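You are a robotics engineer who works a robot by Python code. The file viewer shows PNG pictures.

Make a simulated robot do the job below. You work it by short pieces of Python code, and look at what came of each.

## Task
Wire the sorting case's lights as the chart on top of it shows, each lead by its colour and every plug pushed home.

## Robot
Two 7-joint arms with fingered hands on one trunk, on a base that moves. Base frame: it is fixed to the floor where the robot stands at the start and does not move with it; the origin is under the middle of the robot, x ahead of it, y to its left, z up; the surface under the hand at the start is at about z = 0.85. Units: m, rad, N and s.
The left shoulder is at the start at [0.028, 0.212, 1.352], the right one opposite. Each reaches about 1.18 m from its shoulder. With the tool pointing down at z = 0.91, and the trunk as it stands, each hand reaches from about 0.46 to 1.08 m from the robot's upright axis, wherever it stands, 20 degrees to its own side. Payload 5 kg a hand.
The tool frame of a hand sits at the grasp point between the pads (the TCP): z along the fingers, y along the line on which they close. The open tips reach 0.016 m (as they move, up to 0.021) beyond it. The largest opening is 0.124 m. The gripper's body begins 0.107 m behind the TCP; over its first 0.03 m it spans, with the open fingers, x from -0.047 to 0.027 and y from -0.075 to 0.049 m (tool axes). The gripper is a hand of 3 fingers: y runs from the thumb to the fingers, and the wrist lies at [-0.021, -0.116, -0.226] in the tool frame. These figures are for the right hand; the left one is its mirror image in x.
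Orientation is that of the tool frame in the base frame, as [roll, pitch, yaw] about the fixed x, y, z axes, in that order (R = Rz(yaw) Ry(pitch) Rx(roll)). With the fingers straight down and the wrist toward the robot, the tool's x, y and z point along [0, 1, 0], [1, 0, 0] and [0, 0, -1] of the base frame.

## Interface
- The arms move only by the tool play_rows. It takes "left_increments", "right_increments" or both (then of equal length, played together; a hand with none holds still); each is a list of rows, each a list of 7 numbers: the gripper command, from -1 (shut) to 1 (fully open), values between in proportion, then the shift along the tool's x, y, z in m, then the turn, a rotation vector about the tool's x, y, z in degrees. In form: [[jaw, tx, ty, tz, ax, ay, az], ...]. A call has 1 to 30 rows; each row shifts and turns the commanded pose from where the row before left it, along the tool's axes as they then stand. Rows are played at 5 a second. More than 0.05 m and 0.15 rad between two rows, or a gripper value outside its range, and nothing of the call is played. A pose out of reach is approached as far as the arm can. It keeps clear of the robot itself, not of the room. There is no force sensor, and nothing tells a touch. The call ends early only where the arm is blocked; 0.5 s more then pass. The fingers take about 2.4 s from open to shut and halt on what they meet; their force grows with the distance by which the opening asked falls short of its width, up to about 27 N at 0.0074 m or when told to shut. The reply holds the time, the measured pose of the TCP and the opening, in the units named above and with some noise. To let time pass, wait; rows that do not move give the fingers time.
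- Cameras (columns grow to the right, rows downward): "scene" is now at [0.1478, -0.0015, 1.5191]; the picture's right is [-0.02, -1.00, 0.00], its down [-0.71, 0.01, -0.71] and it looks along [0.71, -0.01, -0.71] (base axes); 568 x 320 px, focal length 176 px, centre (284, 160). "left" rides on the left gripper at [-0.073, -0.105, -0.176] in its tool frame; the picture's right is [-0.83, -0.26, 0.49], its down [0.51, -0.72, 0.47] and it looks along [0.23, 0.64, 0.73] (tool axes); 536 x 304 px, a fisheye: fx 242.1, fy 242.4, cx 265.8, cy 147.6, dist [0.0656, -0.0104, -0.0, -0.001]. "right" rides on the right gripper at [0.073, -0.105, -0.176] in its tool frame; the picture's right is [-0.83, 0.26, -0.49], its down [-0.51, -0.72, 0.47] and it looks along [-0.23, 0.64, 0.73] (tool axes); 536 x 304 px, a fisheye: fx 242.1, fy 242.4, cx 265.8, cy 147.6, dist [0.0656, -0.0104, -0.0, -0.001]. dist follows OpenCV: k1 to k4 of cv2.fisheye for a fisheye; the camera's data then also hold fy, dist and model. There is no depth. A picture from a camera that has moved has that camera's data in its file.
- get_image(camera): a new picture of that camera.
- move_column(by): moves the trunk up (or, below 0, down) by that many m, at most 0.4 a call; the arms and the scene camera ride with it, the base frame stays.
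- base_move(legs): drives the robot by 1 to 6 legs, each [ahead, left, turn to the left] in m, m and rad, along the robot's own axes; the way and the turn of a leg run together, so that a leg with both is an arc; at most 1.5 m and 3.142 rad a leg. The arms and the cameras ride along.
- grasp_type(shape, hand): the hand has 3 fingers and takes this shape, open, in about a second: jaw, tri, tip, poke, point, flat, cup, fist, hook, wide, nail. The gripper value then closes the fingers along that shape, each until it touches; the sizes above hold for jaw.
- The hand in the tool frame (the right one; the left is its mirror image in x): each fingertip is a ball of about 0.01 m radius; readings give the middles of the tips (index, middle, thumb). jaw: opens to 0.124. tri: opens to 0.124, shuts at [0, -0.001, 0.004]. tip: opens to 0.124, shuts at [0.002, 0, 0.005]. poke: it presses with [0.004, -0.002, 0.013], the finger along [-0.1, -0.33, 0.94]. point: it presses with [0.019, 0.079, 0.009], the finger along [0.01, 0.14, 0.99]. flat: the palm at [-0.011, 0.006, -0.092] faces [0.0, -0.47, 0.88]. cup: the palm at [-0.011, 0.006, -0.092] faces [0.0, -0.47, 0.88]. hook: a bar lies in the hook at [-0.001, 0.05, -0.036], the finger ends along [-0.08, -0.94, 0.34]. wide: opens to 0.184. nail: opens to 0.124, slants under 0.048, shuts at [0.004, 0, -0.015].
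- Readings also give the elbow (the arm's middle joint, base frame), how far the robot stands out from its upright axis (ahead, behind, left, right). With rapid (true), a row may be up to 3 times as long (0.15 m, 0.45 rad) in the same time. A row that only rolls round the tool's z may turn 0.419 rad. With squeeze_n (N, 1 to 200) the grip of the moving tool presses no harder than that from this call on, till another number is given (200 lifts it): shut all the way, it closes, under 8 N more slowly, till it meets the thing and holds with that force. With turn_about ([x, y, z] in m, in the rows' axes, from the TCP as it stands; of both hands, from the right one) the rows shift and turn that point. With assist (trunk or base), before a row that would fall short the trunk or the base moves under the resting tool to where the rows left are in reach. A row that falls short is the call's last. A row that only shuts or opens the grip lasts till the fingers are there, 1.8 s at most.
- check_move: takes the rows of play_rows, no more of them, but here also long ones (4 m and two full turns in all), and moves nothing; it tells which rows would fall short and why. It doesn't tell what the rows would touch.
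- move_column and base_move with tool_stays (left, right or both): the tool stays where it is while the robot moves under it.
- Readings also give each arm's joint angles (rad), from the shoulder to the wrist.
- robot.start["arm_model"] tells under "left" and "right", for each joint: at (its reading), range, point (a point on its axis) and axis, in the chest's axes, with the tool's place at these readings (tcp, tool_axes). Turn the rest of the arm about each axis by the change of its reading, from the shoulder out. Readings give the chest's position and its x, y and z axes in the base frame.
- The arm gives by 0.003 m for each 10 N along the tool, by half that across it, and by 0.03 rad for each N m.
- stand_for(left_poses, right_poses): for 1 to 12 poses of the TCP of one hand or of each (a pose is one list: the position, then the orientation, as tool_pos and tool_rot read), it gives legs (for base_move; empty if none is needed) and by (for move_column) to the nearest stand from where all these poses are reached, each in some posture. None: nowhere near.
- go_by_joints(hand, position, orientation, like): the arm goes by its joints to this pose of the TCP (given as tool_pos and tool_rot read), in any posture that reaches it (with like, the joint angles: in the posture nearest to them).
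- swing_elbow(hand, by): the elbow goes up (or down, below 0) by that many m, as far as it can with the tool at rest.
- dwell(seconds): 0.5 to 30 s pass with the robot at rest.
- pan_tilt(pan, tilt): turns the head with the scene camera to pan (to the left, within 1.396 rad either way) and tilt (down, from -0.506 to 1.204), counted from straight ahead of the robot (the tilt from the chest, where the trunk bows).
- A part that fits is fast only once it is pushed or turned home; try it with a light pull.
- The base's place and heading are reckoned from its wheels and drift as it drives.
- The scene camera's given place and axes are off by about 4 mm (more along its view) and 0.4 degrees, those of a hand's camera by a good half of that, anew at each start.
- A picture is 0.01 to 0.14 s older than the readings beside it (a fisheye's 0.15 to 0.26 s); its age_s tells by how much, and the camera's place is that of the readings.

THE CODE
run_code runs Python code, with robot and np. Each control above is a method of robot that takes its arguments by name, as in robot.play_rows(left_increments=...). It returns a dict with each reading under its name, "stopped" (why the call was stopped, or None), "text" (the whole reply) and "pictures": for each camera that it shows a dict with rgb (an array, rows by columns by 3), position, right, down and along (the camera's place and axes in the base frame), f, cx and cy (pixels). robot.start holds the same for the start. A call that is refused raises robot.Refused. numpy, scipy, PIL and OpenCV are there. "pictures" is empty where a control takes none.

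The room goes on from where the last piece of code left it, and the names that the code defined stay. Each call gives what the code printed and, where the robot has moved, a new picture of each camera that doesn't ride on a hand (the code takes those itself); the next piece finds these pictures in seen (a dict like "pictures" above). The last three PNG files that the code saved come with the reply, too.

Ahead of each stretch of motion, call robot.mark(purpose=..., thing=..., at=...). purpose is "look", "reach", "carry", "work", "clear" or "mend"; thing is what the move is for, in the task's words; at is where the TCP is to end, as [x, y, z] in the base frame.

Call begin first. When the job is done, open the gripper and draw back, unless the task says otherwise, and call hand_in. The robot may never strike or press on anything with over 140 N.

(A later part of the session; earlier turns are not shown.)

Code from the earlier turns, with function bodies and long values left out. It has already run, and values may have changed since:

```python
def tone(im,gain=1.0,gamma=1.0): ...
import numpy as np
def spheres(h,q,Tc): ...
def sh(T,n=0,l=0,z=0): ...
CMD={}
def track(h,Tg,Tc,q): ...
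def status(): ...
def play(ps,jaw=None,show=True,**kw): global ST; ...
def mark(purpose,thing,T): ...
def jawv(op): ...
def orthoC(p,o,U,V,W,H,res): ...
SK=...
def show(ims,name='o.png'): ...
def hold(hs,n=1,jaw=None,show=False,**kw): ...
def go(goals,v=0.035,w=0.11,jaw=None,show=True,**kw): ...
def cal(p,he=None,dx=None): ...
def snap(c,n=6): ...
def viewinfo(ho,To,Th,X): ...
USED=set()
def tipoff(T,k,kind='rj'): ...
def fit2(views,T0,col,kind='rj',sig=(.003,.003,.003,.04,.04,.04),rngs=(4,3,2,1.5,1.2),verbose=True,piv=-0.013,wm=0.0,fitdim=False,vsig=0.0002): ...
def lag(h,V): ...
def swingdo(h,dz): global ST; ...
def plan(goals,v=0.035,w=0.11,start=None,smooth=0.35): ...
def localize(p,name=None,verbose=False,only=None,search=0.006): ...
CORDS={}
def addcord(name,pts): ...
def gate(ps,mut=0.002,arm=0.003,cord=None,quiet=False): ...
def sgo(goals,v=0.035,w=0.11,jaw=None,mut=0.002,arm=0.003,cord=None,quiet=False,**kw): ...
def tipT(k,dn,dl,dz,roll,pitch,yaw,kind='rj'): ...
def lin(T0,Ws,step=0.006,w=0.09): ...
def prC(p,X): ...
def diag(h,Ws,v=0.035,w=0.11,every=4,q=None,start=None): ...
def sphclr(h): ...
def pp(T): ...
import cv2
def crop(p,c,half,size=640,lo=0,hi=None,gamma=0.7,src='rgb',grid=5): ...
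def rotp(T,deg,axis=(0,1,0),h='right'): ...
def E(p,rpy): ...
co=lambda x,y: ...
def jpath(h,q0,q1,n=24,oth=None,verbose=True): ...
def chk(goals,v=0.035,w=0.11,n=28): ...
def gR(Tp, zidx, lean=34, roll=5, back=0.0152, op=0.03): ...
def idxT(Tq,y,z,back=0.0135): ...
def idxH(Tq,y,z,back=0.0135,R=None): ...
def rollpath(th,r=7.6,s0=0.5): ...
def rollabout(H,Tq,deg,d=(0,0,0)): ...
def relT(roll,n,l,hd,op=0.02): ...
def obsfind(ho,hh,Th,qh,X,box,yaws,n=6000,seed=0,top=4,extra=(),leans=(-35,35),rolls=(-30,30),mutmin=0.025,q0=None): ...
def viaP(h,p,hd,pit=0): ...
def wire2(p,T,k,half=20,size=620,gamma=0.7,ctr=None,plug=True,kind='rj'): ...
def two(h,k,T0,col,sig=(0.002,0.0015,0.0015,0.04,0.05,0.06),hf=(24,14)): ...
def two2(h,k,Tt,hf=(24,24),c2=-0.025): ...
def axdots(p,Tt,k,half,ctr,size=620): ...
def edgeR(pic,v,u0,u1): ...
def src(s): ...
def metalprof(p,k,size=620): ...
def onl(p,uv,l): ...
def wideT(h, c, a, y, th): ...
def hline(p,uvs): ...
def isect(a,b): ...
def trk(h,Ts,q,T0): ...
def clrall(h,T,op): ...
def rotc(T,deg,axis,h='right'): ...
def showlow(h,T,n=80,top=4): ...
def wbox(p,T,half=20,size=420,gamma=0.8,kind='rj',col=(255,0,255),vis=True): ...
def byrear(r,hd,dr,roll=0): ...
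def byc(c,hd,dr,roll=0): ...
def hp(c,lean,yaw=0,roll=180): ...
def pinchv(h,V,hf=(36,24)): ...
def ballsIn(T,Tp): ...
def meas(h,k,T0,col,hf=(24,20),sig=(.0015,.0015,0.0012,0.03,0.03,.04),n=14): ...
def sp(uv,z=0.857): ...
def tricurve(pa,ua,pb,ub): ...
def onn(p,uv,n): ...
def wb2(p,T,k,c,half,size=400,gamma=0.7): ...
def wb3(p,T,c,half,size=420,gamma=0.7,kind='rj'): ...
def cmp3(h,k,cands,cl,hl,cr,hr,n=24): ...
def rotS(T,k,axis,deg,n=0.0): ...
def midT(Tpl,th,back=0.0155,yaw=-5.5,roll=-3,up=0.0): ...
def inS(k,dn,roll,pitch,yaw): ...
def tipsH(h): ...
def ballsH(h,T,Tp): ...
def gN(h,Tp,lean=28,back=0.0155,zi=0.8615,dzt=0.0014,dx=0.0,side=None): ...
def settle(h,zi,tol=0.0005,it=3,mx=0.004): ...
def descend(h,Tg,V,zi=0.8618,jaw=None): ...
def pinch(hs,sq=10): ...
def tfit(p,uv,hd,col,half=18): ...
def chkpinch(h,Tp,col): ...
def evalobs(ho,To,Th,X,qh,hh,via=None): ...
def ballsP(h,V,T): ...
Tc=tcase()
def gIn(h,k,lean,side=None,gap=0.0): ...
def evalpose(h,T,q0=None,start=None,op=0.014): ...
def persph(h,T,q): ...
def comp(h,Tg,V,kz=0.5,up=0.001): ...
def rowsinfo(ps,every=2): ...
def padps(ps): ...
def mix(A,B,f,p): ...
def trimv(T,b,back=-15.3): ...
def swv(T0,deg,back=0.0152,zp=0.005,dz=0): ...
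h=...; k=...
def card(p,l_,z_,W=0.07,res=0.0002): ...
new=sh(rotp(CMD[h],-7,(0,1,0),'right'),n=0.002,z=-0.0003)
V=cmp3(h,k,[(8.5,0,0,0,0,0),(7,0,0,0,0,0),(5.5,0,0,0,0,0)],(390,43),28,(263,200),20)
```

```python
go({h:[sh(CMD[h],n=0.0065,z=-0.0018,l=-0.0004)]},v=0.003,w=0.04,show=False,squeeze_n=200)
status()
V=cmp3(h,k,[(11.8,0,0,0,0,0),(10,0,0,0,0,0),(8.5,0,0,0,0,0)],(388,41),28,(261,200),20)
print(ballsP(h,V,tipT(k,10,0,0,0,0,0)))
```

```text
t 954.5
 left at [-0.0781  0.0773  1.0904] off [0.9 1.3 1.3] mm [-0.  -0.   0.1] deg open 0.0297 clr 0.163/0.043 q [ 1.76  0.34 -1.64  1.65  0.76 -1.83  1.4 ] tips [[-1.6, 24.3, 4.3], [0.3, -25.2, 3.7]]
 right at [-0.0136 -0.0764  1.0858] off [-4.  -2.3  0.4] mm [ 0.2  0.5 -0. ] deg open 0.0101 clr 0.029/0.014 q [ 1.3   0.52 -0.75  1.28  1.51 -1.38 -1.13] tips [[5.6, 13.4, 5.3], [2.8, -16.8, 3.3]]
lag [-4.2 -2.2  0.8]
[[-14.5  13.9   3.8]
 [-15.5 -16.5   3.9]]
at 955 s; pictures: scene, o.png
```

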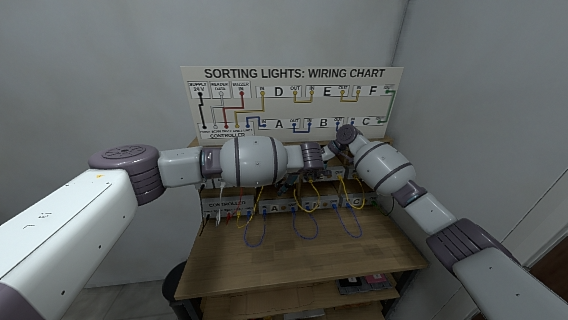

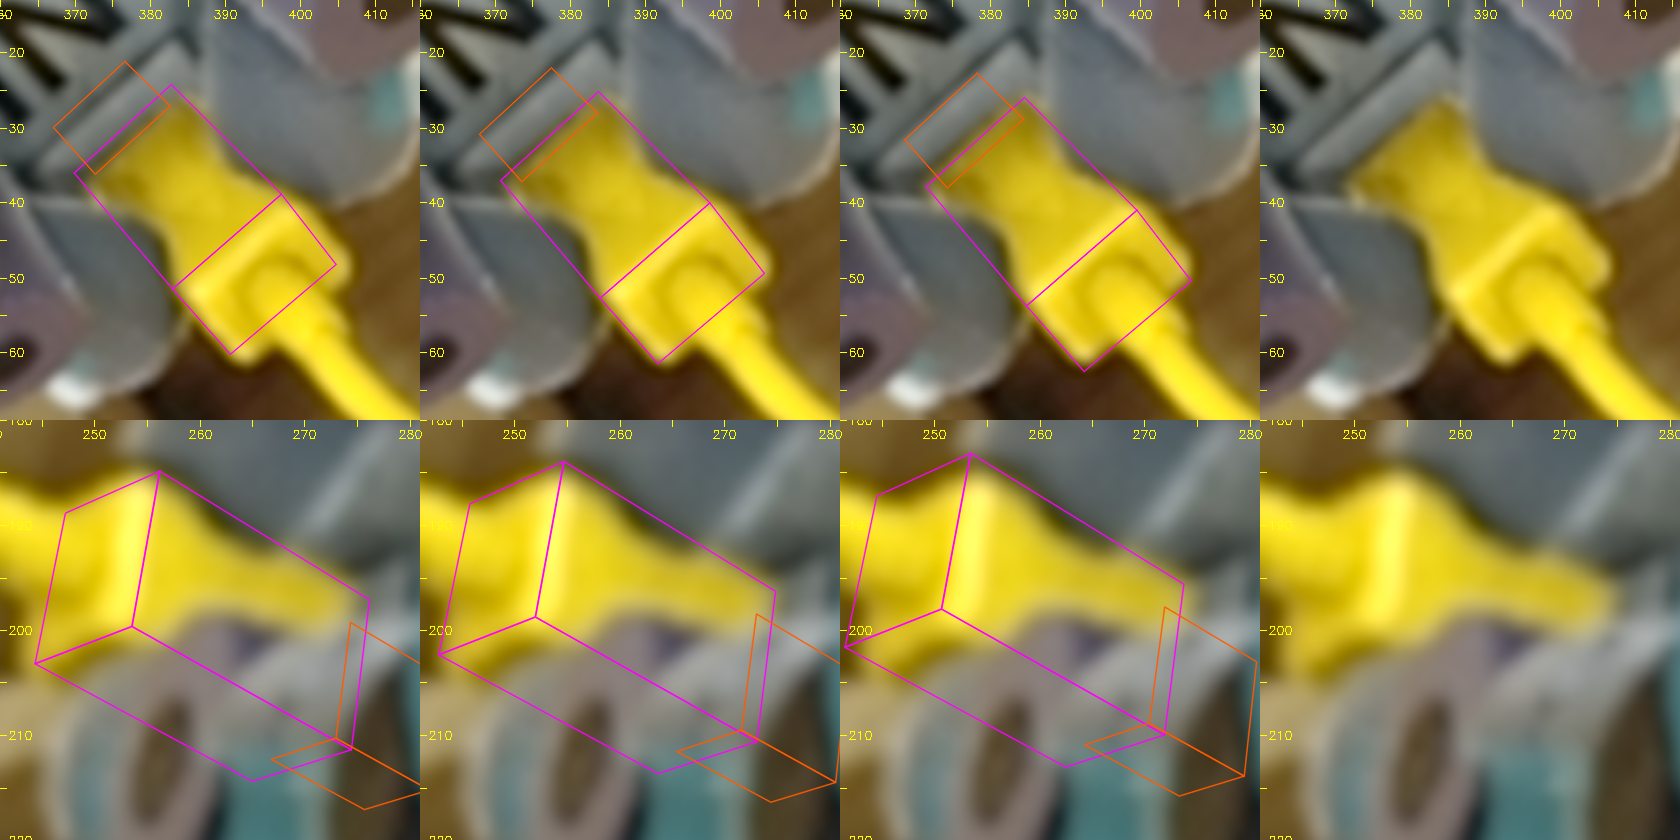

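```python
go({h:[sh(CMD[h],n=0.008,z=-0.0018,l=-0.0002)]},v=0.003,w=0.04,show=False,squeeze_n=200)
status()
V=cmp3(h,k,[(12.3,0,0,0,0,0),(11.6,0,0,0,0,0),(10.6,0,0,0,0,0)],(388,41),28,(261,200),20)
print(ballsP(h,V,tipT(k,11.8,0,0,0,0,0)))
```

```text
t 955.7
 left at [-0.0811  0.0776  1.0905] off [-2.1  1.7  1.4] mm [-0.2 -0.1  0.1] deg open 0.0297 clr 0.167/0.045 q [ 1.76  0.34 -1.64  1.65  0.76 -1.83  1.4 ] tips [[-1.6, 24.3, 4.3], [0.3, -25.2, 3.7]]
 right at [-0.0102 -0.0769  1.0858] off [-8.5 -2.5  2.2] mm [ 0.3  0.6 -0.1] deg open 0.0103 clr 0.027/0.013 q [ 1.31  0.5  -0.75  1.26  1.51 -1.38 -1.14] tips [[7.4, 13.0, 4.4], [4.1, -16.5, 3.7]]
lag [-9.2 -1.9  2.8]
[[-15.4  13.8   4.4]
 [-15.5 -15.9   3.5]]
at 956 s; pictures: scene, o.png
```

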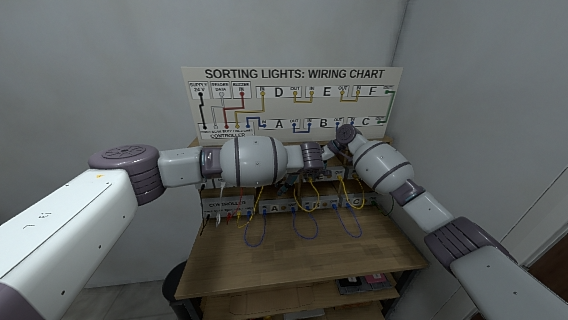

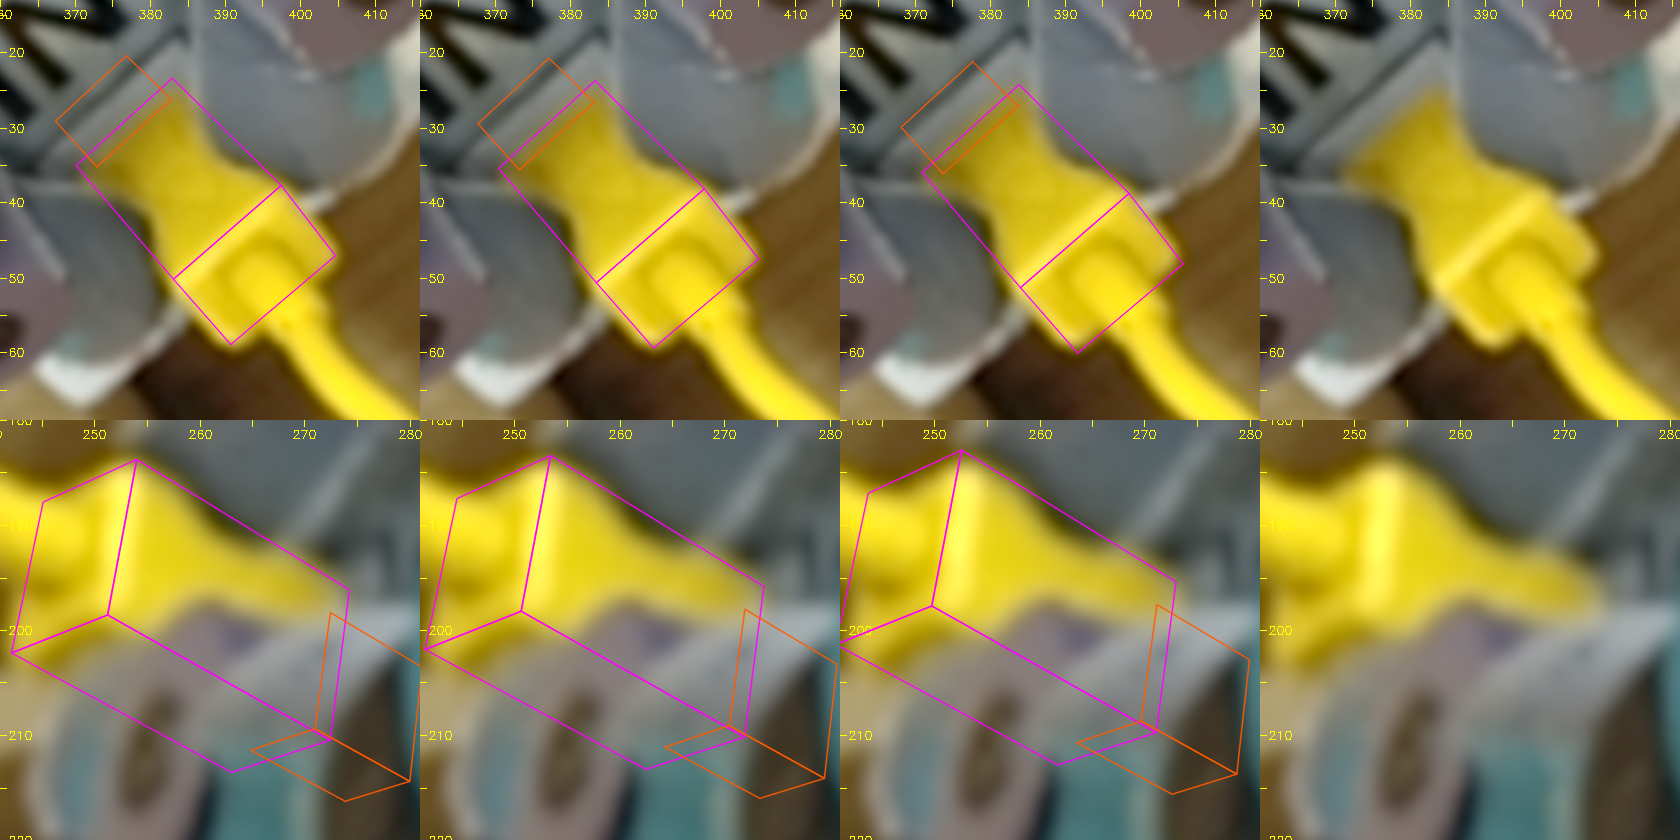

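```python
go({h:[sh(CMD[h],n=0.0015,z=-0.0004)]},v=0.004,w=0.04,show=False,squeeze_n=200)
V={x:localize(snap(x,10)) for x in ('left','right')};print('pressed',lag(h,V));i0=wb3(V['left'],tipT(k,11.8,0,0,0,0,0),(388,41),28)
go({h:[sh(CMD[h],n=-0.0125,l=0.0003,z=0.005)]},v=0.005,w=0.04,show=False,squeeze_n=200)
status()
go({h:[sh(CMD[h],n=-0.004)]},v=0.004,w=0.04,show=False,squeeze_n=200)
status();V={x:localize(snap(x,10)) for x in ('left','right')};print('pulled',lag(h,V));i1=wb3(V['left'],tipT(k,11.8,0,0,0,0,0),(388,41),28)
show([i0,i1,wb3(V['right'],tipT(k,11.8,0,0,0,0,0),(261,200),20)],'b.png')
```

```text
pressed [-10.2  -1.7   3.4]
t 957.6
 left at [-0.0773  0.0782  1.0883] off [ 1.7  2.2 -0.8] mm [ 0.1 -0.1  0.1] deg open 0.0297 clr 0.162/0.040 q [ 1.76  0.34 -1.64  1.65  0.76 -1.83  1.4 ] tips [[-1.6, 24.3, 4.3], [0.3, -25.2, 3.7]]
 right at [-0.0119 -0.0766  1.087 ] off [ 0.8 -2.5 -1.2] mm [0.4 0.2 0.3] deg open 0.0099 clr 0.030/0.014 q [ 1.3   0.52 -0.75  1.3   1.5  -1.38 -1.12] tips [[6.5, 12.6, 5.3], [2.3, -17.2, 2.6]]
t 958.4
 left at [-0.0761  0.0771  1.0884] off [ 2.9  1.2 -0.7] mm [ 0.1 -0.1  0.1] deg open 0.0297 clr 0.161/0.039 q [ 1.76  0.34 -1.64  1.65  0.76 -1.83  1.4 ] tips [[-1.6, 24.3, 4.3], [0.3, -25.2, 3.7]]
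 right at [-0.0131 -0.0769  1.087 ] off [ 3.5 -2.8 -1.2] mm [0.3 0.1 0.2] deg open 0.0092 clr 0.031/0.015 q [ 1.3   0.52 -0.75  1.31  1.5  -1.37 -1.12] tips [[6.5, 12.6, 5.3], [0.7, -16.0, 3.4]]
pulled [ 2.9 -2.4 -1.8]
at 958 s; pictures: scene, b.png
```

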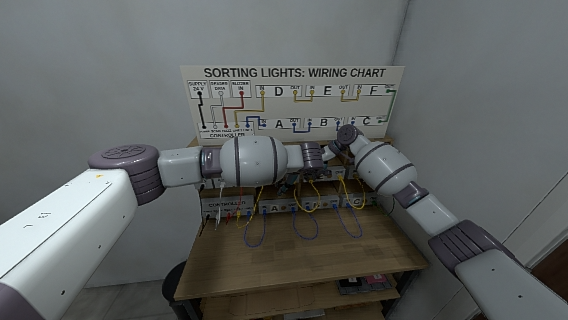

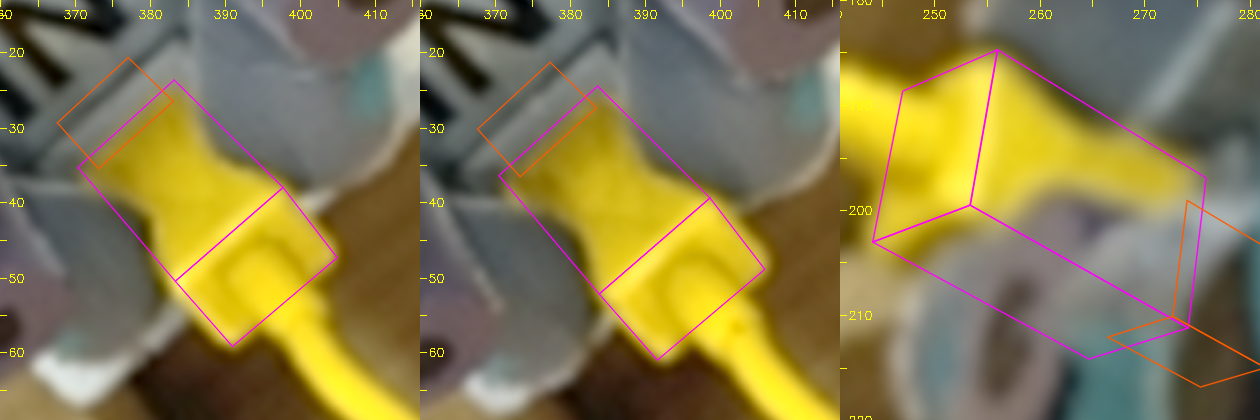

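```python
mark('clear','the yellow lead (D OUT to E IN)',sh(CMD[h],n=-0.012,z=0.03))
hold([h],1,jaw={h:jawv(0.03)})
status()
T,V=meas(h,k,tipT(k,11.6,0,0,0,0,0),'yellow',hf=(24,28),sig=(.003,.0006,0.0006,0.03,0.03,.03));print(ballsP(h,V,T),V['right']['dx'])
USED.add('Ein')
Td=fit2([V['left']],tipT('Dout',11.6,0,0,0,0,0),'yellow','rj',sig=(.003,.0003,0.0003,0.02,0.02,.02),rngs=(2.5,2,1.5,1.2),wm=0.6);print('Dout',tipoff(Td,'Dout','rj'))
print(sorted(USED),len(USED))
print({k_:[round(x,3) for x in np.array(v).min(0)]+[round(x,3) for x in np.array(v).max(0)] for k_,v in CORDS.items()})
```

```text
t 960.0
 left at [-0.0766  0.0783  1.0887] off [ 2.4  2.3 -0.4] mm [ 0.1 -0.1  0.1] deg open 0.0297 clr 0.160/0.039 q [ 1.76  0.34 -1.64  1.65  0.76 -1.83  1.4 ] tips [[-1.6, 24.3, 4.3], [0.3, -25.2, 3.7]]
 right at [-0.0147 -0.0763  1.0857] off [ 1.9 -2.2 -2.5] mm [0.3 0.1 0.2] deg open 0.0300 clr 0.031/0.016 q [ 1.29  0.52 -0.75  1.31  1.5  -1.38 -1.12] tips [[2.2, 25.2, 5.3], [0.3, -25.2, 4.2]]
plug [-0.0007 -0.0758  1.0768] rpy [-1.9 -1.1  0.9] d [-0.3  0.  -0.5] sd [0.3 0.2 0.3] [0.7 0.7 0.4] n [49, 85] mad px 0.21 
tip [11.25  0.39 -0.09] lag [ 0.6 -2.  -2.2]
[[-12.8  25.3   6.6]
 [-17.5 -24.8   2.6]] [0. 0. 0. 0. 0. 0.]
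plug [-0.0006  0.0001  1.077 ] rpy [ 0.5 -0.9  1.3] d [-0.2 -0.2 -0.2] sd [0.4 0.2 0.3] [0.9 0.6 0.5] n [74] mad px 0.12 
Dout [11.37  0.38  0.14]
['Ain', 'Aout', 'BUZZ', 'BZin', 'Bin', 'Bout', 'Cin', 'Cout', 'DATA', 'Din', 'Dout', 'Ein', 'Eout', 'Fin', 'Fout', 'L1', 'L2', 'POWER', 'SCAN', 'SUP'] 20
{'y1': [np.float64(-0.142), np.float64(0.145), np.float64(0.897), np.float64(-0.005), np.float64(0.27), np.float64(1.076)], 'b2': [np.float64(-0.185), np.float64(0.136), np.float64(0.857), np.float64(-0.005), np.float64(0.229), np.float64(0.897)], 'r': [np.float64(-0.144), np.float64(0.232), np.float64(0.889), np.float64(-0.005), np.float64(0.322), np.float64(1.077)], 'b1': [np.float64(-0.186), np.float64(-0.299), np.float64(0.857), np.float64(-0.005), np.float64(-0.217), np.float64(0.897)], 'w': [np.float64(-0.15), np.float64(0.312), np.float64(0.894), np.float64(-0.005), np.float64(0.368), np.float64(1.077)], 'k': [np.float64(-0.153), np.float64(0.385), np.float64(0.893), np.float64(-0.005), np.float64(0.417), np.float64(1.077)], 'g': [np.float64(-0.144), np.float64(-0.445), np.float64(0.892), np.float64(-0.034), np.float64(-0.445), np.float64(1.075)], 'y2': [np.float64(-0.176), np.float64(-0.3), np.float64(1.029), np.float64(-0.005), np.float64(-0.209), np.float64(1.077)], 'b3': [np.float64(-0.168), np.float64(-0.09), np.float64(0.857), np.float64(-0.005), np.float64(0.008), np.float64(0.897)]}
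at 960 s; pictures: scene, o.png
```

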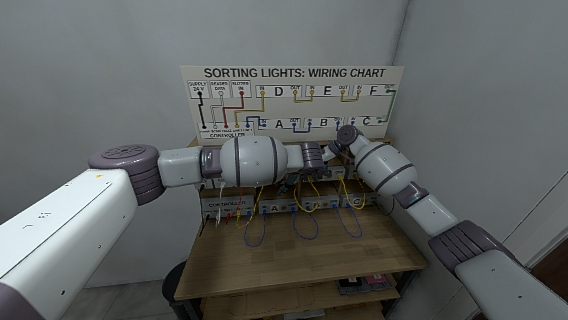

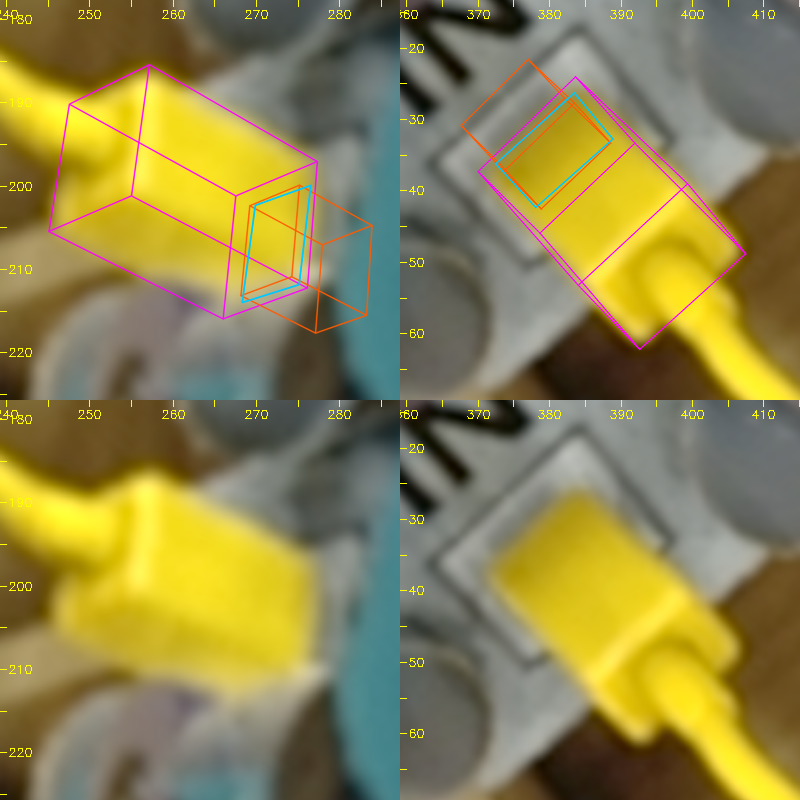

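```python
addcord('y3',[(-0.005,0,1.077),(-0.05,0.0,1.073),(-0.09,0.008,1.06),(-0.13,0.005,1.04),(-0.16,-0.015,1.025),(-0.172,-0.045,1.022),(-0.155,-0.075,1.035),(-0.12,-0.088,1.055),(-0.08,-0.085,1.07),(-0.04,-0.077,1.077),(-0.005,-0.076,1.077)])
T_l=fit2([V['left']],tipT('Ein',11.6,0,0,0,0,0),'yellow','rj',sig=(.003,.0003,0.0003,0.02,0.02,.02),rngs=(2.5,2,1.5,1.2),wm=0.6);print('Ein, left camera only',tipoff(T_l,'Ein','rj'))
far=sh(CMD['right'],n=-2.0)
def cover(h_,T_):
    out={}
    for k_ in SK:
        vi=viewinfo(h_,T_,far,np.array([-0.012,*SK[k_]]))
        if vi['free']>8: out[k_]=round(float(vi['dist']),2)
    return out
for p_,y_,ln in [((-0.29,0.2,1.0),90,22),((-0.29,0.3,1.0),90,22),((-0.27,0.36,0.98),95,22),((-0.29,0.28,1.05),60,22),((-0.29,0.2,1.08),100,22)]:
    T_=E(p_,(174,-ln,y_));print('L',p_,y_,cover('left',T_),evalpose('left',T_)[1])
for p_,y_,ln in [((-0.29,-0.2,1.0),120,22),((-0.29,-0.25,1.0),100,22),((-0.29,-0.2,1.08),140,22),((-0.29,-0.28,1.08),90,22)]:
    T_=E(p_,(176,ln,y_));print('R',p_,y_,cover('right',T_),evalpose('right',T_)[1])
```

```text
plug [-0.0014 -0.0759  1.0766] rpy [-1.9  1.7  0.4] d [-1.   0.  -0.1] sd [0.5 0.2 0.3] [0.7 0.7 0.4] n [87] mad px 0.25 
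Ein, left camera only [10.56  0.23 -0.83]
Traceback (most recent call last):
  File "code606", line 12, in <module>
    T_=E(p_,(174,-ln,y_));print('L',p_,y_,cover('left',T_),evalpose('left',T_)[1])
                                          ~~~~~^^^^^^^^^^^
  File "code606", line 8, in cover
    vi=viewinfo(h_,T_,far,np.array([-0.012,*SK[k_]]))
TypeError: 'numpy.ndarray' object is not callable
at 960 s; pictures: none, as the robot has not moved
```

```python
def T_(R,p):
    M=np.eye(4);M[:3,:3]=R;M[:3,3]=p;return M
V={x:localize(snap(x,32)) for x in ('left','right')};print(V['left']['dx'],V['right']['dx'])
pl=V['left']
def ov(p,k_,d_,half=24,size=420):return wb3(p,tipT(k_,d_,0,0,0,0,0),prC(p,np.array([-0.011,*SK[k_]]))[0],half,size)
show([np.vstack([ov(pl,'Ein',d_),ov(pl,'Dout',d_)]) for d_ in (12,11,10)]+[np.vstack([crop(pl,prC(pl,np.array([-0.011,*SK[k_]]))[0],24,420,gamma=0.7)[0] for k_ in ('Ein','Dout')])],'a.png')
for k_,c_ in (('Ein','yellow'),('Dout','yellow'),('Bin','blue'),('Aout','blue')):
    for d0 in (10.5,12):
        Tq=fit2([pl],tipT(k_,d0,0,0,0,0,0),c_,'rj',sig=(.003,.0002,0.0002,0.01,0.01,.01),rngs=(2,1.5,1.2),wm=0.6,verbose=False);print(k_,d0,tipoff(Tq,k_,'rj'))
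```

```text
[ 0.00041376  0.00007107 -0.00043021 -0.00001226  0.00013773  0.00008564] [0. 0. 0. 0. 0. 0.]
Ein 10.5 [10.44  0.39 -0.29]
Ein 12 [10.51  0.39 -0.29]
Dout 10.5 [11.42  0.12  0.05]
Dout 12 [11.45  0.11  0.03]
Bin 10.5 [11.3   0.09 -0.04]
Bin 12 [11.34  0.12 -0.03]
Aout 10.5 [11.14  0.17 -0.05]
Aout 12 [11.13  0.16 -0.06]
at 960 s; pictures: a.png
```

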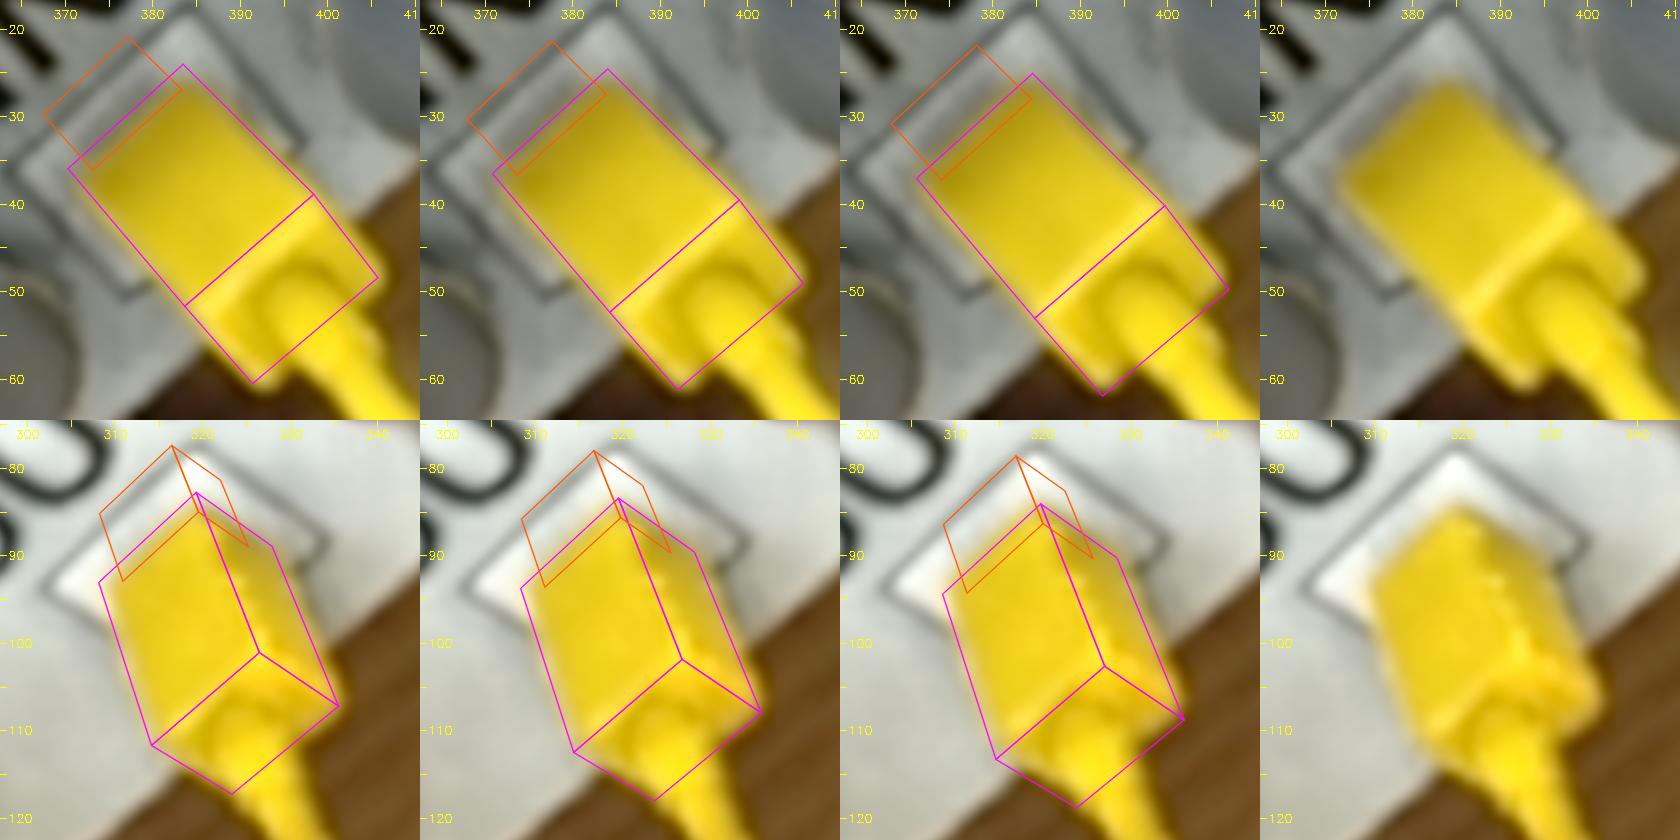

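```python
pr=V['right']
def frame_ov(p,k_,im,M,hw=0.0122,hh=0.0108):
    l_,z_=SK[k_];Q=np.array([[0,l_+a*hw,z_+b*hh] for a,b in ((1,1),(1,-1),(-1,-1),(-1,1))])
    U=prC(p,Q)*M[0,0]+M[:,2];cv2.polylines(im,[(U*16).astype(np.int32)],True,(0,255,255),1,cv2.LINE_AA,4);return im
c=prC(pr,np.array([-0.008,*SK['Ein']]))[0]
im,M=crop(pr,c,26,700,gamma=0.8);a=frame_ov(pr,'Ein',wb3(pr,tipT('Ein',12,0,0,0,0,0),c,26,700,0.8),M)
show([im,a],'a.png')
def sock(p,k_,W=0.04):
    im=orthoC(cal(p),(0,SK[k_][0]+W/2,SK[k_][1]+W/2),(0,-1,0),(0,0,-1),W,W,0.0001);im=tone(im,235/max(20,np.percentile(im,99)),0.8).astype(np.uint8).copy()
    for d_ in np.arange(-0.015,0.016,0.005):
        x=int((W/2+d_)/0.0001);cv2.line(im,(x,0),(x,6),(255,0,255));cv2.line(im,(0,x),(6,x),(255,0,255))
    return im
show([sock(pl,'Ein'),sock(pr,'Ein'),sock(pl,'Dout'),cv2.resize(card(pr,-0.127,1.087),(400,400))],'b.png')
```

```text
at 960 s; pictures: a.png, b.png
```

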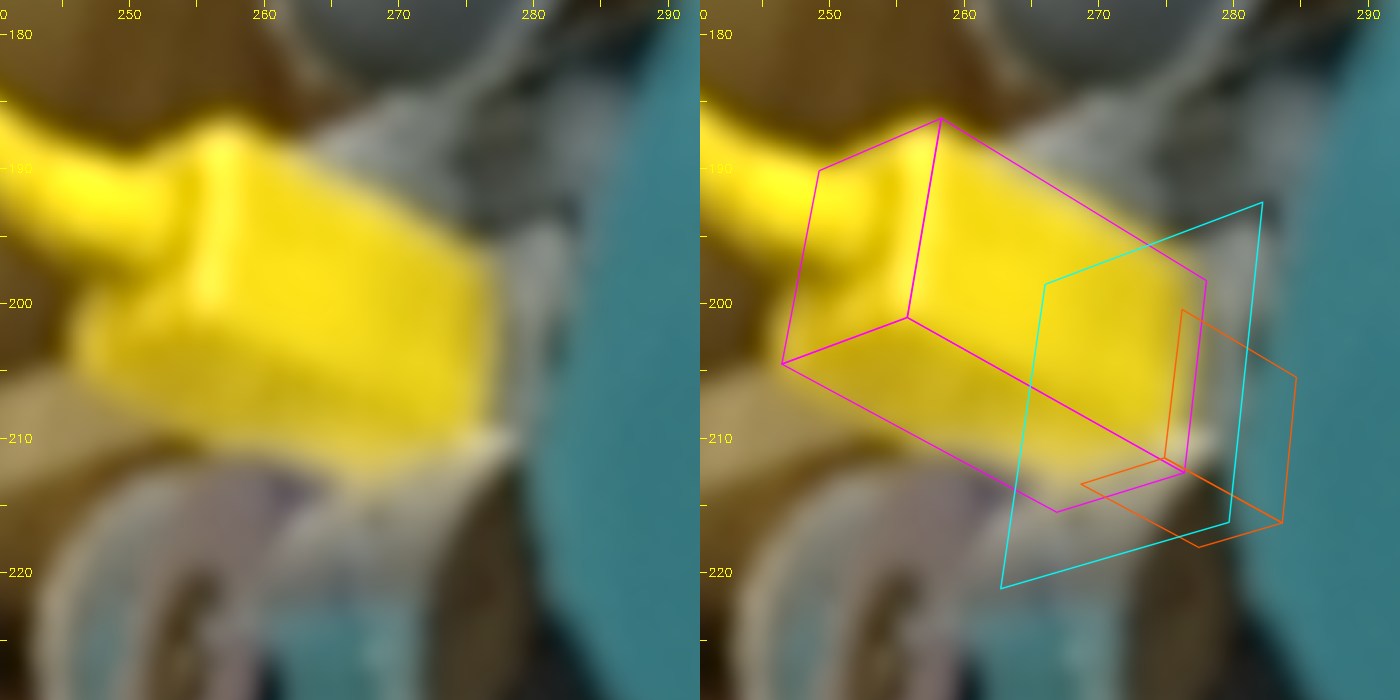

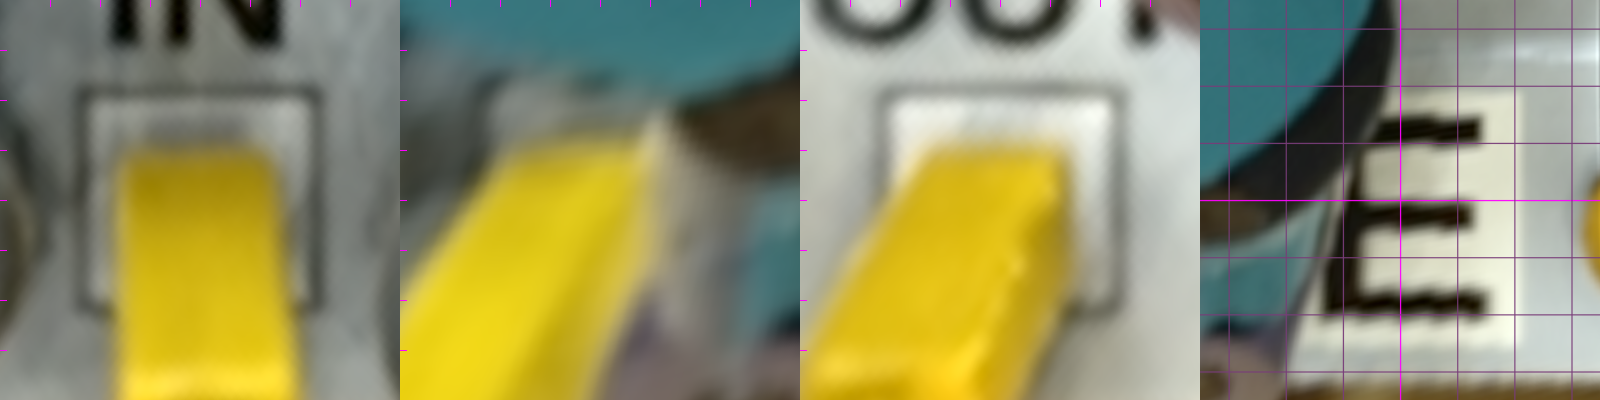

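```python
far=sh(CMD['right'],n=-2.0)
def cover(h_,Tx):
    out={}
    for k_ in SK:
        vi=viewinfo(h_,Tx,far,np.array([-0.012,*SK[k_]]))
        if vi['free']>8: out[k_]=round(float(vi['dist']),2)
    return out
for p_,y_,ln in [((-0.29,0.2,1.0),90,22),((-0.29,0.3,1.0),90,22),((-0.27,0.4,1.0),95,22),((-0.29,0.28,1.05),60,22),((-0.29,0.25,1.1),70,22),((-0.29,0.3,1.15),60,15)]:
    Tx=E(p_,(174,-ln,y_));print('L',p_,y_,cover('left',Tx),evalpose('left',Tx)[1])
for p_,y_,ln in [((-0.29,-0.2,1.0),120,22),((-0.29,-0.25,1.0),100,22),((-0.29,-0.2,1.08),140,22),((-0.29,-0.28,1.08),90,22),((-0.27,-0.15,1.13),140,15)]:
    Tx=E(p_,(176,ln,y_));print('R',p_,y_,cover('right',Tx),evalpose('right',Tx)[1])
```

```text
L (-0.29, 0.2, 1.0) 90 {'L2': 0.5, 'L1': 0.49, 'Ain': 0.47, 'Aout': 0.47, 'BZin': 0.43, 'Din': 0.41} e 0.000 lim 0.10 arm 0.280 hand 0.132 cord r 0.119
L (-0.29, 0.3, 1.0) 90 {'SCAN': 0.5, 'BUZZ': 0.48, 'L2': 0.47, 'L1': 0.46, 'Ain': 0.46, 'DATA': 0.43, 'BZin': 0.41} e 0.000 lim 0.09 arm 0.280 hand 0.132 cord r 0.103
L (-0.27, 0.4, 1.0) 95 {'POWER': 0.46, 'SCAN': 0.45, 'BUZZ': 0.44, 'L2': 0.43, 'L1': 0.44, 'SUP': 0.4} e 0.000 lim 0.11 arm 0.276 hand 0.132 cord k 0.089
L (-0.29, 0.28, 1.05) 60 {'L1': 0.53, 'Ain': 0.54, 'Aout': 0.58, 'Bin': 0.61, 'Din': 0.47} e 0.004 lim 0.00 arm 0.330 hand 0.182 cord r 0.119
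L (-0.29, 0.25, 1.1) 70 {'L2': 0.56, 'L1': 0.55, 'Ain': 0.55, 'Aout': 0.57, 'Bin': 0.6, 'Din': 0.46} e 0.001 lim 0.00 arm 0.374 hand 0.232 cord r 0.129
L (-0.29, 0.3, 1.15) 60 {'L2': 0.59, 'L1': 0.59, 'Ain': 0.6, 'Aout': 0.65, 'Bin': 0.68, 'Bout': 0.76, 'Din': 0.5, 'Dout': 0.56} e 0.012 lim 0.00 arm 0.374 hand 0.260 cord r 0.160
R (-0.29, -0.2, 1.0) 120 {'Aout': 0.52, 'Bin': 0.5, 'Dout': 0.47, 'Ein': 0.45} e 0.000 lim 0.20 arm -0.078 hand 0.133 cord y2 0.100
R (-0.29, -0.25, 1.0) 100 {'Bin': 0.48, 'Bout': 0.48, 'Eout': 0.42} e 0.000 lim 0.21 arm -0.076 hand 0.133 cord y2 0.074
R (-0.29, -0.2, 1.08) 140 {'BUZZ': 0.76, 'L2': 0.72, 'L1': 0.69, 'Ain': 0.65, 'Aout': 0.58, 'Bin': 0.56, 'Din': 0.58, 'Fin': 0.48} e 0.000 lim 0.23 arm -0.100 hand 0.213 cord y2 0.113
R (-0.29, -0.28, 1.08) 90 {'Bin': 0.51, 'Bout': 0.5, 'Cin': 0.52, 'Eout': 0.42, 'Fin': 0.44} e 0.000 lim 0.19 arm -0.087 hand 0.208 cord y2 0.104
R (-0.27, -0.15, 1.13) 140 {'POWER': 0.81, 'SCAN': 0.77, 'BUZZ': 0.74, 'L2': 0.71, 'L1': 0.68, 'Ain': 0.64, 'Aout': 0.58, 'Cin': 0.58, 'BZin': 0.61, 'Din': 0.56, 'Fin': 0.48} e 0.000 lim 0.28 arm -0.075 hand 0.248 cord y3 0.141
at 960 s; pictures: none, as the robot has not moved
```

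```python
u0=sh(CMD['right'],n=-0.012,z=0.028,l=0.001)
u1=E((-0.085,-0.085,1.135),(175,20,160))
endR=E((-0.27,-0.19,1.12),(176,20,112))
print('stage 1');q1=diag('right',[u0,u1],every=3)
for q0 in ([1.13,0.3,-0.32,1.34,1.16,-1.71,-1.15],[1.05,0.15,-0.05,1.34,0.95,-1.85,-1.25]):
    q0=np.array(q0)
    for Tx in [CMD['right']]*3+lin(CMD['right'],[u0,u1],0.03,0.1):q0,e=track('right',Tx,Tc,q0)
    print('after swing',q0.round(2),spheres('right',q0,Tc)[1][2].round(2))
    diag('right',[endR],every=3,q=q0,start={'right':u1})
endL=E((-0.27,0.36,1.08),(174,-18,100))
print('left');diag('left',[mix(CMD['left'],endL,0.4,(-0.22,0.11,1.12)),endL],every=3);print(cover('left',endL),cover('right',endR))
```

```text
stage 1
0 [-0.02 -0.07  1.09] [ 1.29  0.53 -0.74  1.32  1.5  -1.37 -1.12] j6 0.63 arm 0.034 elb [-0.47 -0.33  1.16]
3 [-0.06 -0.08  1.13] [ 1.25  0.63 -0.72  1.55  1.44 -1.32 -0.91] j6 0.68 arm 0.042 elb [-0.5  -0.37  1.16]
5 [-0.08 -0.08  1.14] [ 1.2   0.7  -0.71  1.73  1.34 -1.26 -0.74] j6 0.75 arm 0.020 elb [-0.53 -0.39  1.16]
after swing [ 1.    0.37 -0.25  1.72  1.03 -1.63 -0.89] [-0.51 -0.27  1.05]
0 [-0.08 -0.08  1.14] [ 1.    0.37 -0.25  1.73  1.04 -1.63 -0.89] j6 0.37 arm 0.140 elb [-0.51 -0.27  1.05]
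3 [-0.12 -0.11  1.13] [ 0.91  0.42 -0.21  1.89  0.94 -1.64 -0.7 ] j6 0.37 arm 0.127 elb [-0.54 -0.29  1.03]
6 [-0.19 -0.14  1.13] [ 0.79  0.47 -0.15  2.11  0.77 -1.69 -0.44] j6 0.32 arm 0.118 elb [-0.59 -0.31  1.  ]
9 [-0.25 -0.18  1.12] [ 0.67  0.51 -0.09  2.29  0.6  -1.78 -0.22] j4 0.22 arm 0.105 elb [-0.64 -0.32  0.99]
11 [-0.27 -0.19  1.12] [ 0.64  0.52 -0.08  2.34  0.55 -1.81 -0.16] j4 0.18 arm 0.102 elb [-0.65 -0.32  0.98]
after swing [ 0.97  0.15 -0.04  1.72  0.82 -1.82 -1.03] [-0.49 -0.18  1.03]
0 [-0.08 -0.08  1.14] [ 0.97  0.15 -0.04  1.73  0.83 -1.82 -1.03] j6 0.18 arm 0.148 elb [-0.49 -0.18  1.02]
3 [-0.12 -0.11  1.13] [ 0.89  0.17 -0.01  1.89  0.74 -1.84 -0.88] j6 0.17 arm 0.168 elb [-0.52 -0.18  1.  ]
6 [-0.19 -0.14  1.13] [ 0.77  0.19  0.04  2.11  0.57 -1.88 -0.68] j6 0.13 arm 0.190 elb [-0.56 -0.19  0.97]
9 [-0.25 -0.18  1.12] [ 0.67  0.21  0.07  2.29  0.4  -1.94 -0.51] j6 0.07 arm 0.198 elb [-0.6  -0.2   0.94]
11 [-0.27 -0.19  1.12] [ 0.65  0.21  0.08  2.34  0.35 -1.96 -0.46] j6 0.05 arm 0.198 elb [-0.62 -0.2   0.94]
left
0 [-0.08  0.08  1.09] [ 1.76  0.34 -1.64  1.66  0.76 -1.84  1.41] j6 0.17 arm 0.164 elb [-0.3   0.42  1.33]
3 [-0.12  0.09  1.1 ] [ 1.76  0.38 -1.62  1.79  0.78 -1.91  1.47] j6 0.10 arm 0.207 elb [-0.3   0.44  1.33]
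6 [-0.21  0.11  1.12] [ 1.8   0.44 -1.63  2.04  0.87 -2.01  1.63] j6 0.00 arm 0.266 elb [-0.31  0.47  1.35]
9 [-0.24  0.19  1.11] [ 1.81  0.63 -1.67  2.23  0.85 -1.97  1.65] j6 0.03 arm 0.294 elb [-0.34  0.56  1.35]
12 [-0.26  0.29  1.09] [ 1.81  0.87 -1.72  2.37  0.77 -1.89  1.59] j6 0.12 arm 0.328 elb [-0.4   0.65  1.35]
15 [-0.27  0.36  1.08] [ 1.81  1.06 -1.75  2.44  0.7  -1.79  1.51] j4 0.07 arm 0.338 elb [-0.46  0.72  1.35]
16 [-0.27  0.36  1.08] [ 1.81  1.08 -1.76  2.44  0.69 -1.78  1.51] j4 0.07 arm 0.339 elb [-0.47  0.73  1.35]
{'POWER': 0.52, 'SCAN': 0.5, 'BUZZ': 0.49, 'L2': 0.48, 'L1': 0.48, 'Ain': 0.48, 'SUP': 0.43, 'DATA': 0.4} {'Ain': 0.6, 'Aout': 0.56, 'Bin': 0.54, 'Bout': 0.55, 'Dout': 0.46, 'Ein': 0.45, 'Fout': 0.55}
at 960 s; pictures: none, as the robot has not moved
```

```python
u1=E((-0.055,-0.08,1.128),(175,22,167))
l1=E((-0.165,0.13,1.105),(174,-18,99))
ps=padps({'right':[CMD['right']]+plan({'right':[u0,u1]},0.02,0.08)['right'],'left':plan({'left':[l1]},0.025,0.08)['left']})
rowsinfo(ps,2)
if gate(ps,mut=0.02,arm=0.02):
    mark('clear','the yellow lead (D OUT to E IN)',u1)
    play(ps,show=False);status();print(sphclr('right'))
    V1={x:localize(snap(x,20)) for x in ('left','right')}
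    swingdo('right',-0.10);status();print(sphclr('right'))
    show([cv2.resize(tone(V1[x]['rgb'],1.6,0.8).astype(np.uint8),None,fx=1.5,fy=1.5) for x in ('left','right')],'a.png')
```

```text
0 [-0.079  0.094  1.083] [-0.001 -0.075  1.083] chord 0.154 mut 0.055 [13, 15] cord [np.float64(0.056), np.float64(0.003)] arm [0.164, 0.035]
2 [-0.104  0.11   1.087] [-0.003 -0.075  1.088] chord 0.177 mut 0.080 [10, 5] cord [np.float64(0.055), np.float64(0.005)] arm [0.19, 0.037]
4 [-0.139  0.132  1.093] [-0.017 -0.076  1.112] chord 0.208 mut 0.111 [13, 15] cord [np.float64(0.062), np.float64(0.025)] arm [0.225, 0.055]
6 [-0.164  0.148  1.097] [-0.035 -0.081  1.123] chord 0.23 mut 0.124 [10, 10] cord [np.float64(0.078), np.float64(0.035)] arm [0.244, 0.04]
7 [-0.164  0.148  1.097] [-0.039 -0.083  1.125] chord 0.229 mut 0.119 [10, 10] cord [np.float64(0.078), np.float64(0.037)] arm [0.244, 0.035]
rows 8 {'right': [0.034, 0.019, 0.616, 0.0], 'left': [0.164, 0.042, 0.102, 0.0]} mut 0.055 cord {'right': 0.003, 'left': 0.055} OK
t 961.9
 left at [-0.1627  0.1306  1.1051] off [2.3 0.6 0.1] mm [ 0.2 -0.1  0.2] deg open 0.0297 clr 0.242/0.123 q [ 1.87  0.51 -1.72  1.99  0.86 -1.82  1.58] tips [[-1.6, 24.3, 4.3], [0.3, -25.2, 3.7]]
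 right at [-0.0531 -0.081   1.1258] off [ 1.9 -1.  -2.2] mm [-0.1  0.2  0.1] deg open 0.0300 clr 0.037/0.076 q [ 1.23  0.64 -0.71  1.6   1.4  -1.27 -0.94] tips [[2.2, 25.2, 5.3], [0.3, -25.2, 4.2]]
[246. 159.  37.  93. 124. 140. 193. 108. 155. 112.]
swing None [-0.491 -0.252  1.063]
t 963.5
 left at [-0.1629  0.1315  1.1035] off [ 2.1  1.5 -1.5] mm [ 0.3 -0.1  0.3] deg open 0.0297 clr 0.243/0.124 q [ 1.86  0.51 -1.72  1.99  0.86 -1.82  1.58] tips [[-1.6, 24.3, 4.3], [0.3, -25.2, 3.7]]
 right at [-0.053  -0.0813  1.1253] off [ 2.  -1.3 -2.7] mm [-0.2  0.   0.2] deg open 0.0299 clr 0.111/0.075 q [ 1.04  0.33 -0.25  1.6   1.06 -1.63 -1.08] tips [[2.2, 25.2, 5.3], [0.3, -25.2, 4.2]]
[288. 237. 157. 184. 184. 185. 189. 111. 151. 112.]
at 963 s; pictures: scene, a.png
```

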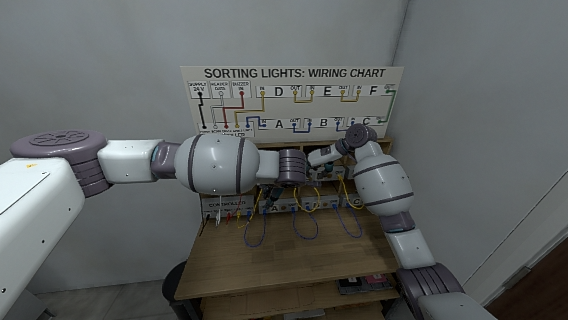

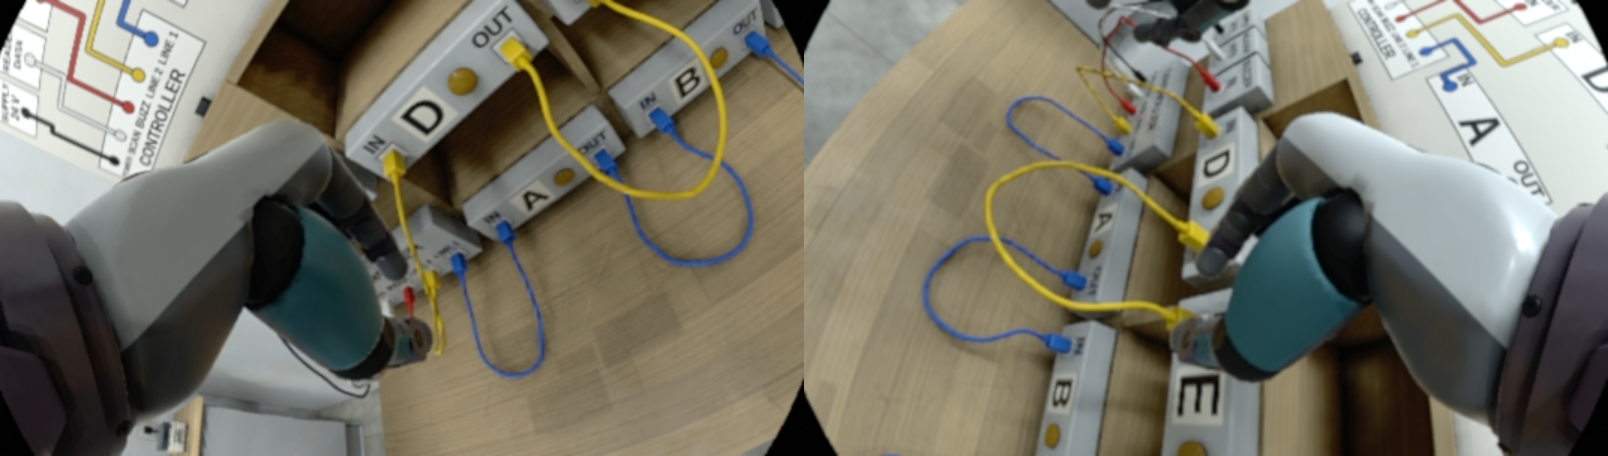

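```python
for p_,y_,ln in [((-0.25,-0.19,1.12),140,20),((-0.25,-0.22,1.12),130,20),((-0.25,-0.26,1.12),130,20),((-0.24,-0.22,1.14),150,20),((-0.25,-0.3,1.12),100,20)]:
    Tx=E(p_,(176,ln,y_));print('R',p_,y_,cover('right',Tx),evalpose('right',Tx,op=0.12)[1])
for p_,y_,ln in [((-0.25,0.34,1.06),100,18),((-0.25,0.38,1.06),100,18),((-0.25,0.3,1.06),105,18)]:
    Tx=E(p_,(174,-ln,y_));q_,s=evalpose('left',Tx,op=0.12);print('L',p_,y_,cover('left',Tx),s,spheres('left',q_,Tc)[1][2].round(2))
```

```text
R (-0.25, -0.19, 1.12) 140 {'SCAN': 0.78, 'BUZZ': 0.75, 'L2': 0.71, 'L1': 0.68, 'Ain': 0.64, 'Aout': 0.57, 'Bin': 0.55, 'BZin': 0.62, 'Din': 0.56, 'Dout': 0.48, 'Fin': 0.45} e 0.000 lim 0.28 arm 0.094 hand 0.194 cord y2 0.108
R (-0.25, -0.22, 1.12) 130 {'L2': 0.71, 'L1': 0.68, 'Ain': 0.64, 'Aout': 0.57, 'Bin': 0.55, 'Cout': 0.59, 'Dout': 0.48, 'Ein': 0.46, 'Fout': 0.5} e 0.000 lim 0.28 arm 0.090 hand 0.186 cord y2 0.099
R (-0.25, -0.26, 1.12) 130 {'L1': 0.71, 'Ain': 0.66, 'Aout': 0.59, 'Bin': 0.56, 'Bout': 0.54, 'Cout': 0.57, 'Dout': 0.5, 'Ein': 0.47, 'Fout': 0.49} e 0.000 lim 0.30 arm 0.069 hand 0.181 cord y2 0.096
R (-0.24, -0.22, 1.14) 150 {'POWER': 0.87, 'SCAN': 0.83, 'BUZZ': 0.79, 'L2': 0.76, 'L1': 0.72, 'Ain': 0.67, 'Aout': 0.6, 'Bin': 0.57, 'Cin': 0.54, 'DATA': 0.72, 'BZin': 0.66, 'Din': 0.59, 'Fin': 0.44} e 0.000 lim 0.25 arm 0.067 hand 0.196 cord y2 0.112
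R (-0.25, -0.3, 1.12) 100 {'Aout': 0.55, 'Bin': 0.53, 'Bout': 0.51, 'Cin': 0.52, 'Eout': 0.41, 'Fin': 0.42} e 0.000 lim 0.22 arm 0.088 hand 0.170 cord y2 0.103
L (-0.25, 0.34, 1.06) 100 {'POWER': 0.5, 'SCAN': 0.48, 'BUZZ': 0.47, 'L2': 0.46, 'L1': 0.45, 'Ain': 0.45, 'SUP': 0.41, 'DATA': 0.38} e 0.000 lim 0.14 arm 0.314 hand 0.170 cord w 0.094 [-0.44  0.7   1.35]
L (-0.25, 0.38, 1.06) 100 {'POWER': 0.48, 'SCAN': 0.47, 'BUZZ': 0.46, 'L2': 0.45, 'L1': 0.45, 'Ain': 0.46, 'SUP': 0.39, 'DATA': 0.37} e 0.000 lim 0.12 arm 0.314 hand 0.170 cord k 0.095 [-0.48  0.73  1.35]
L (-0.25, 0.3, 1.06) 105 {'POWER': 0.51, 'SCAN': 0.49, 'BUZZ': 0.47, 'L2': 0.46, 'L1': 0.45, 'Ain': 0.44, 'DATA': 0.38, 'BZin': 0.36} e 0.000 lim 0.16 arm 0.310 hand 0.172 cord r 0.088 [-0.4   0.65  1.35]
at 963 s; pictures: none, as the robot has not moved
```

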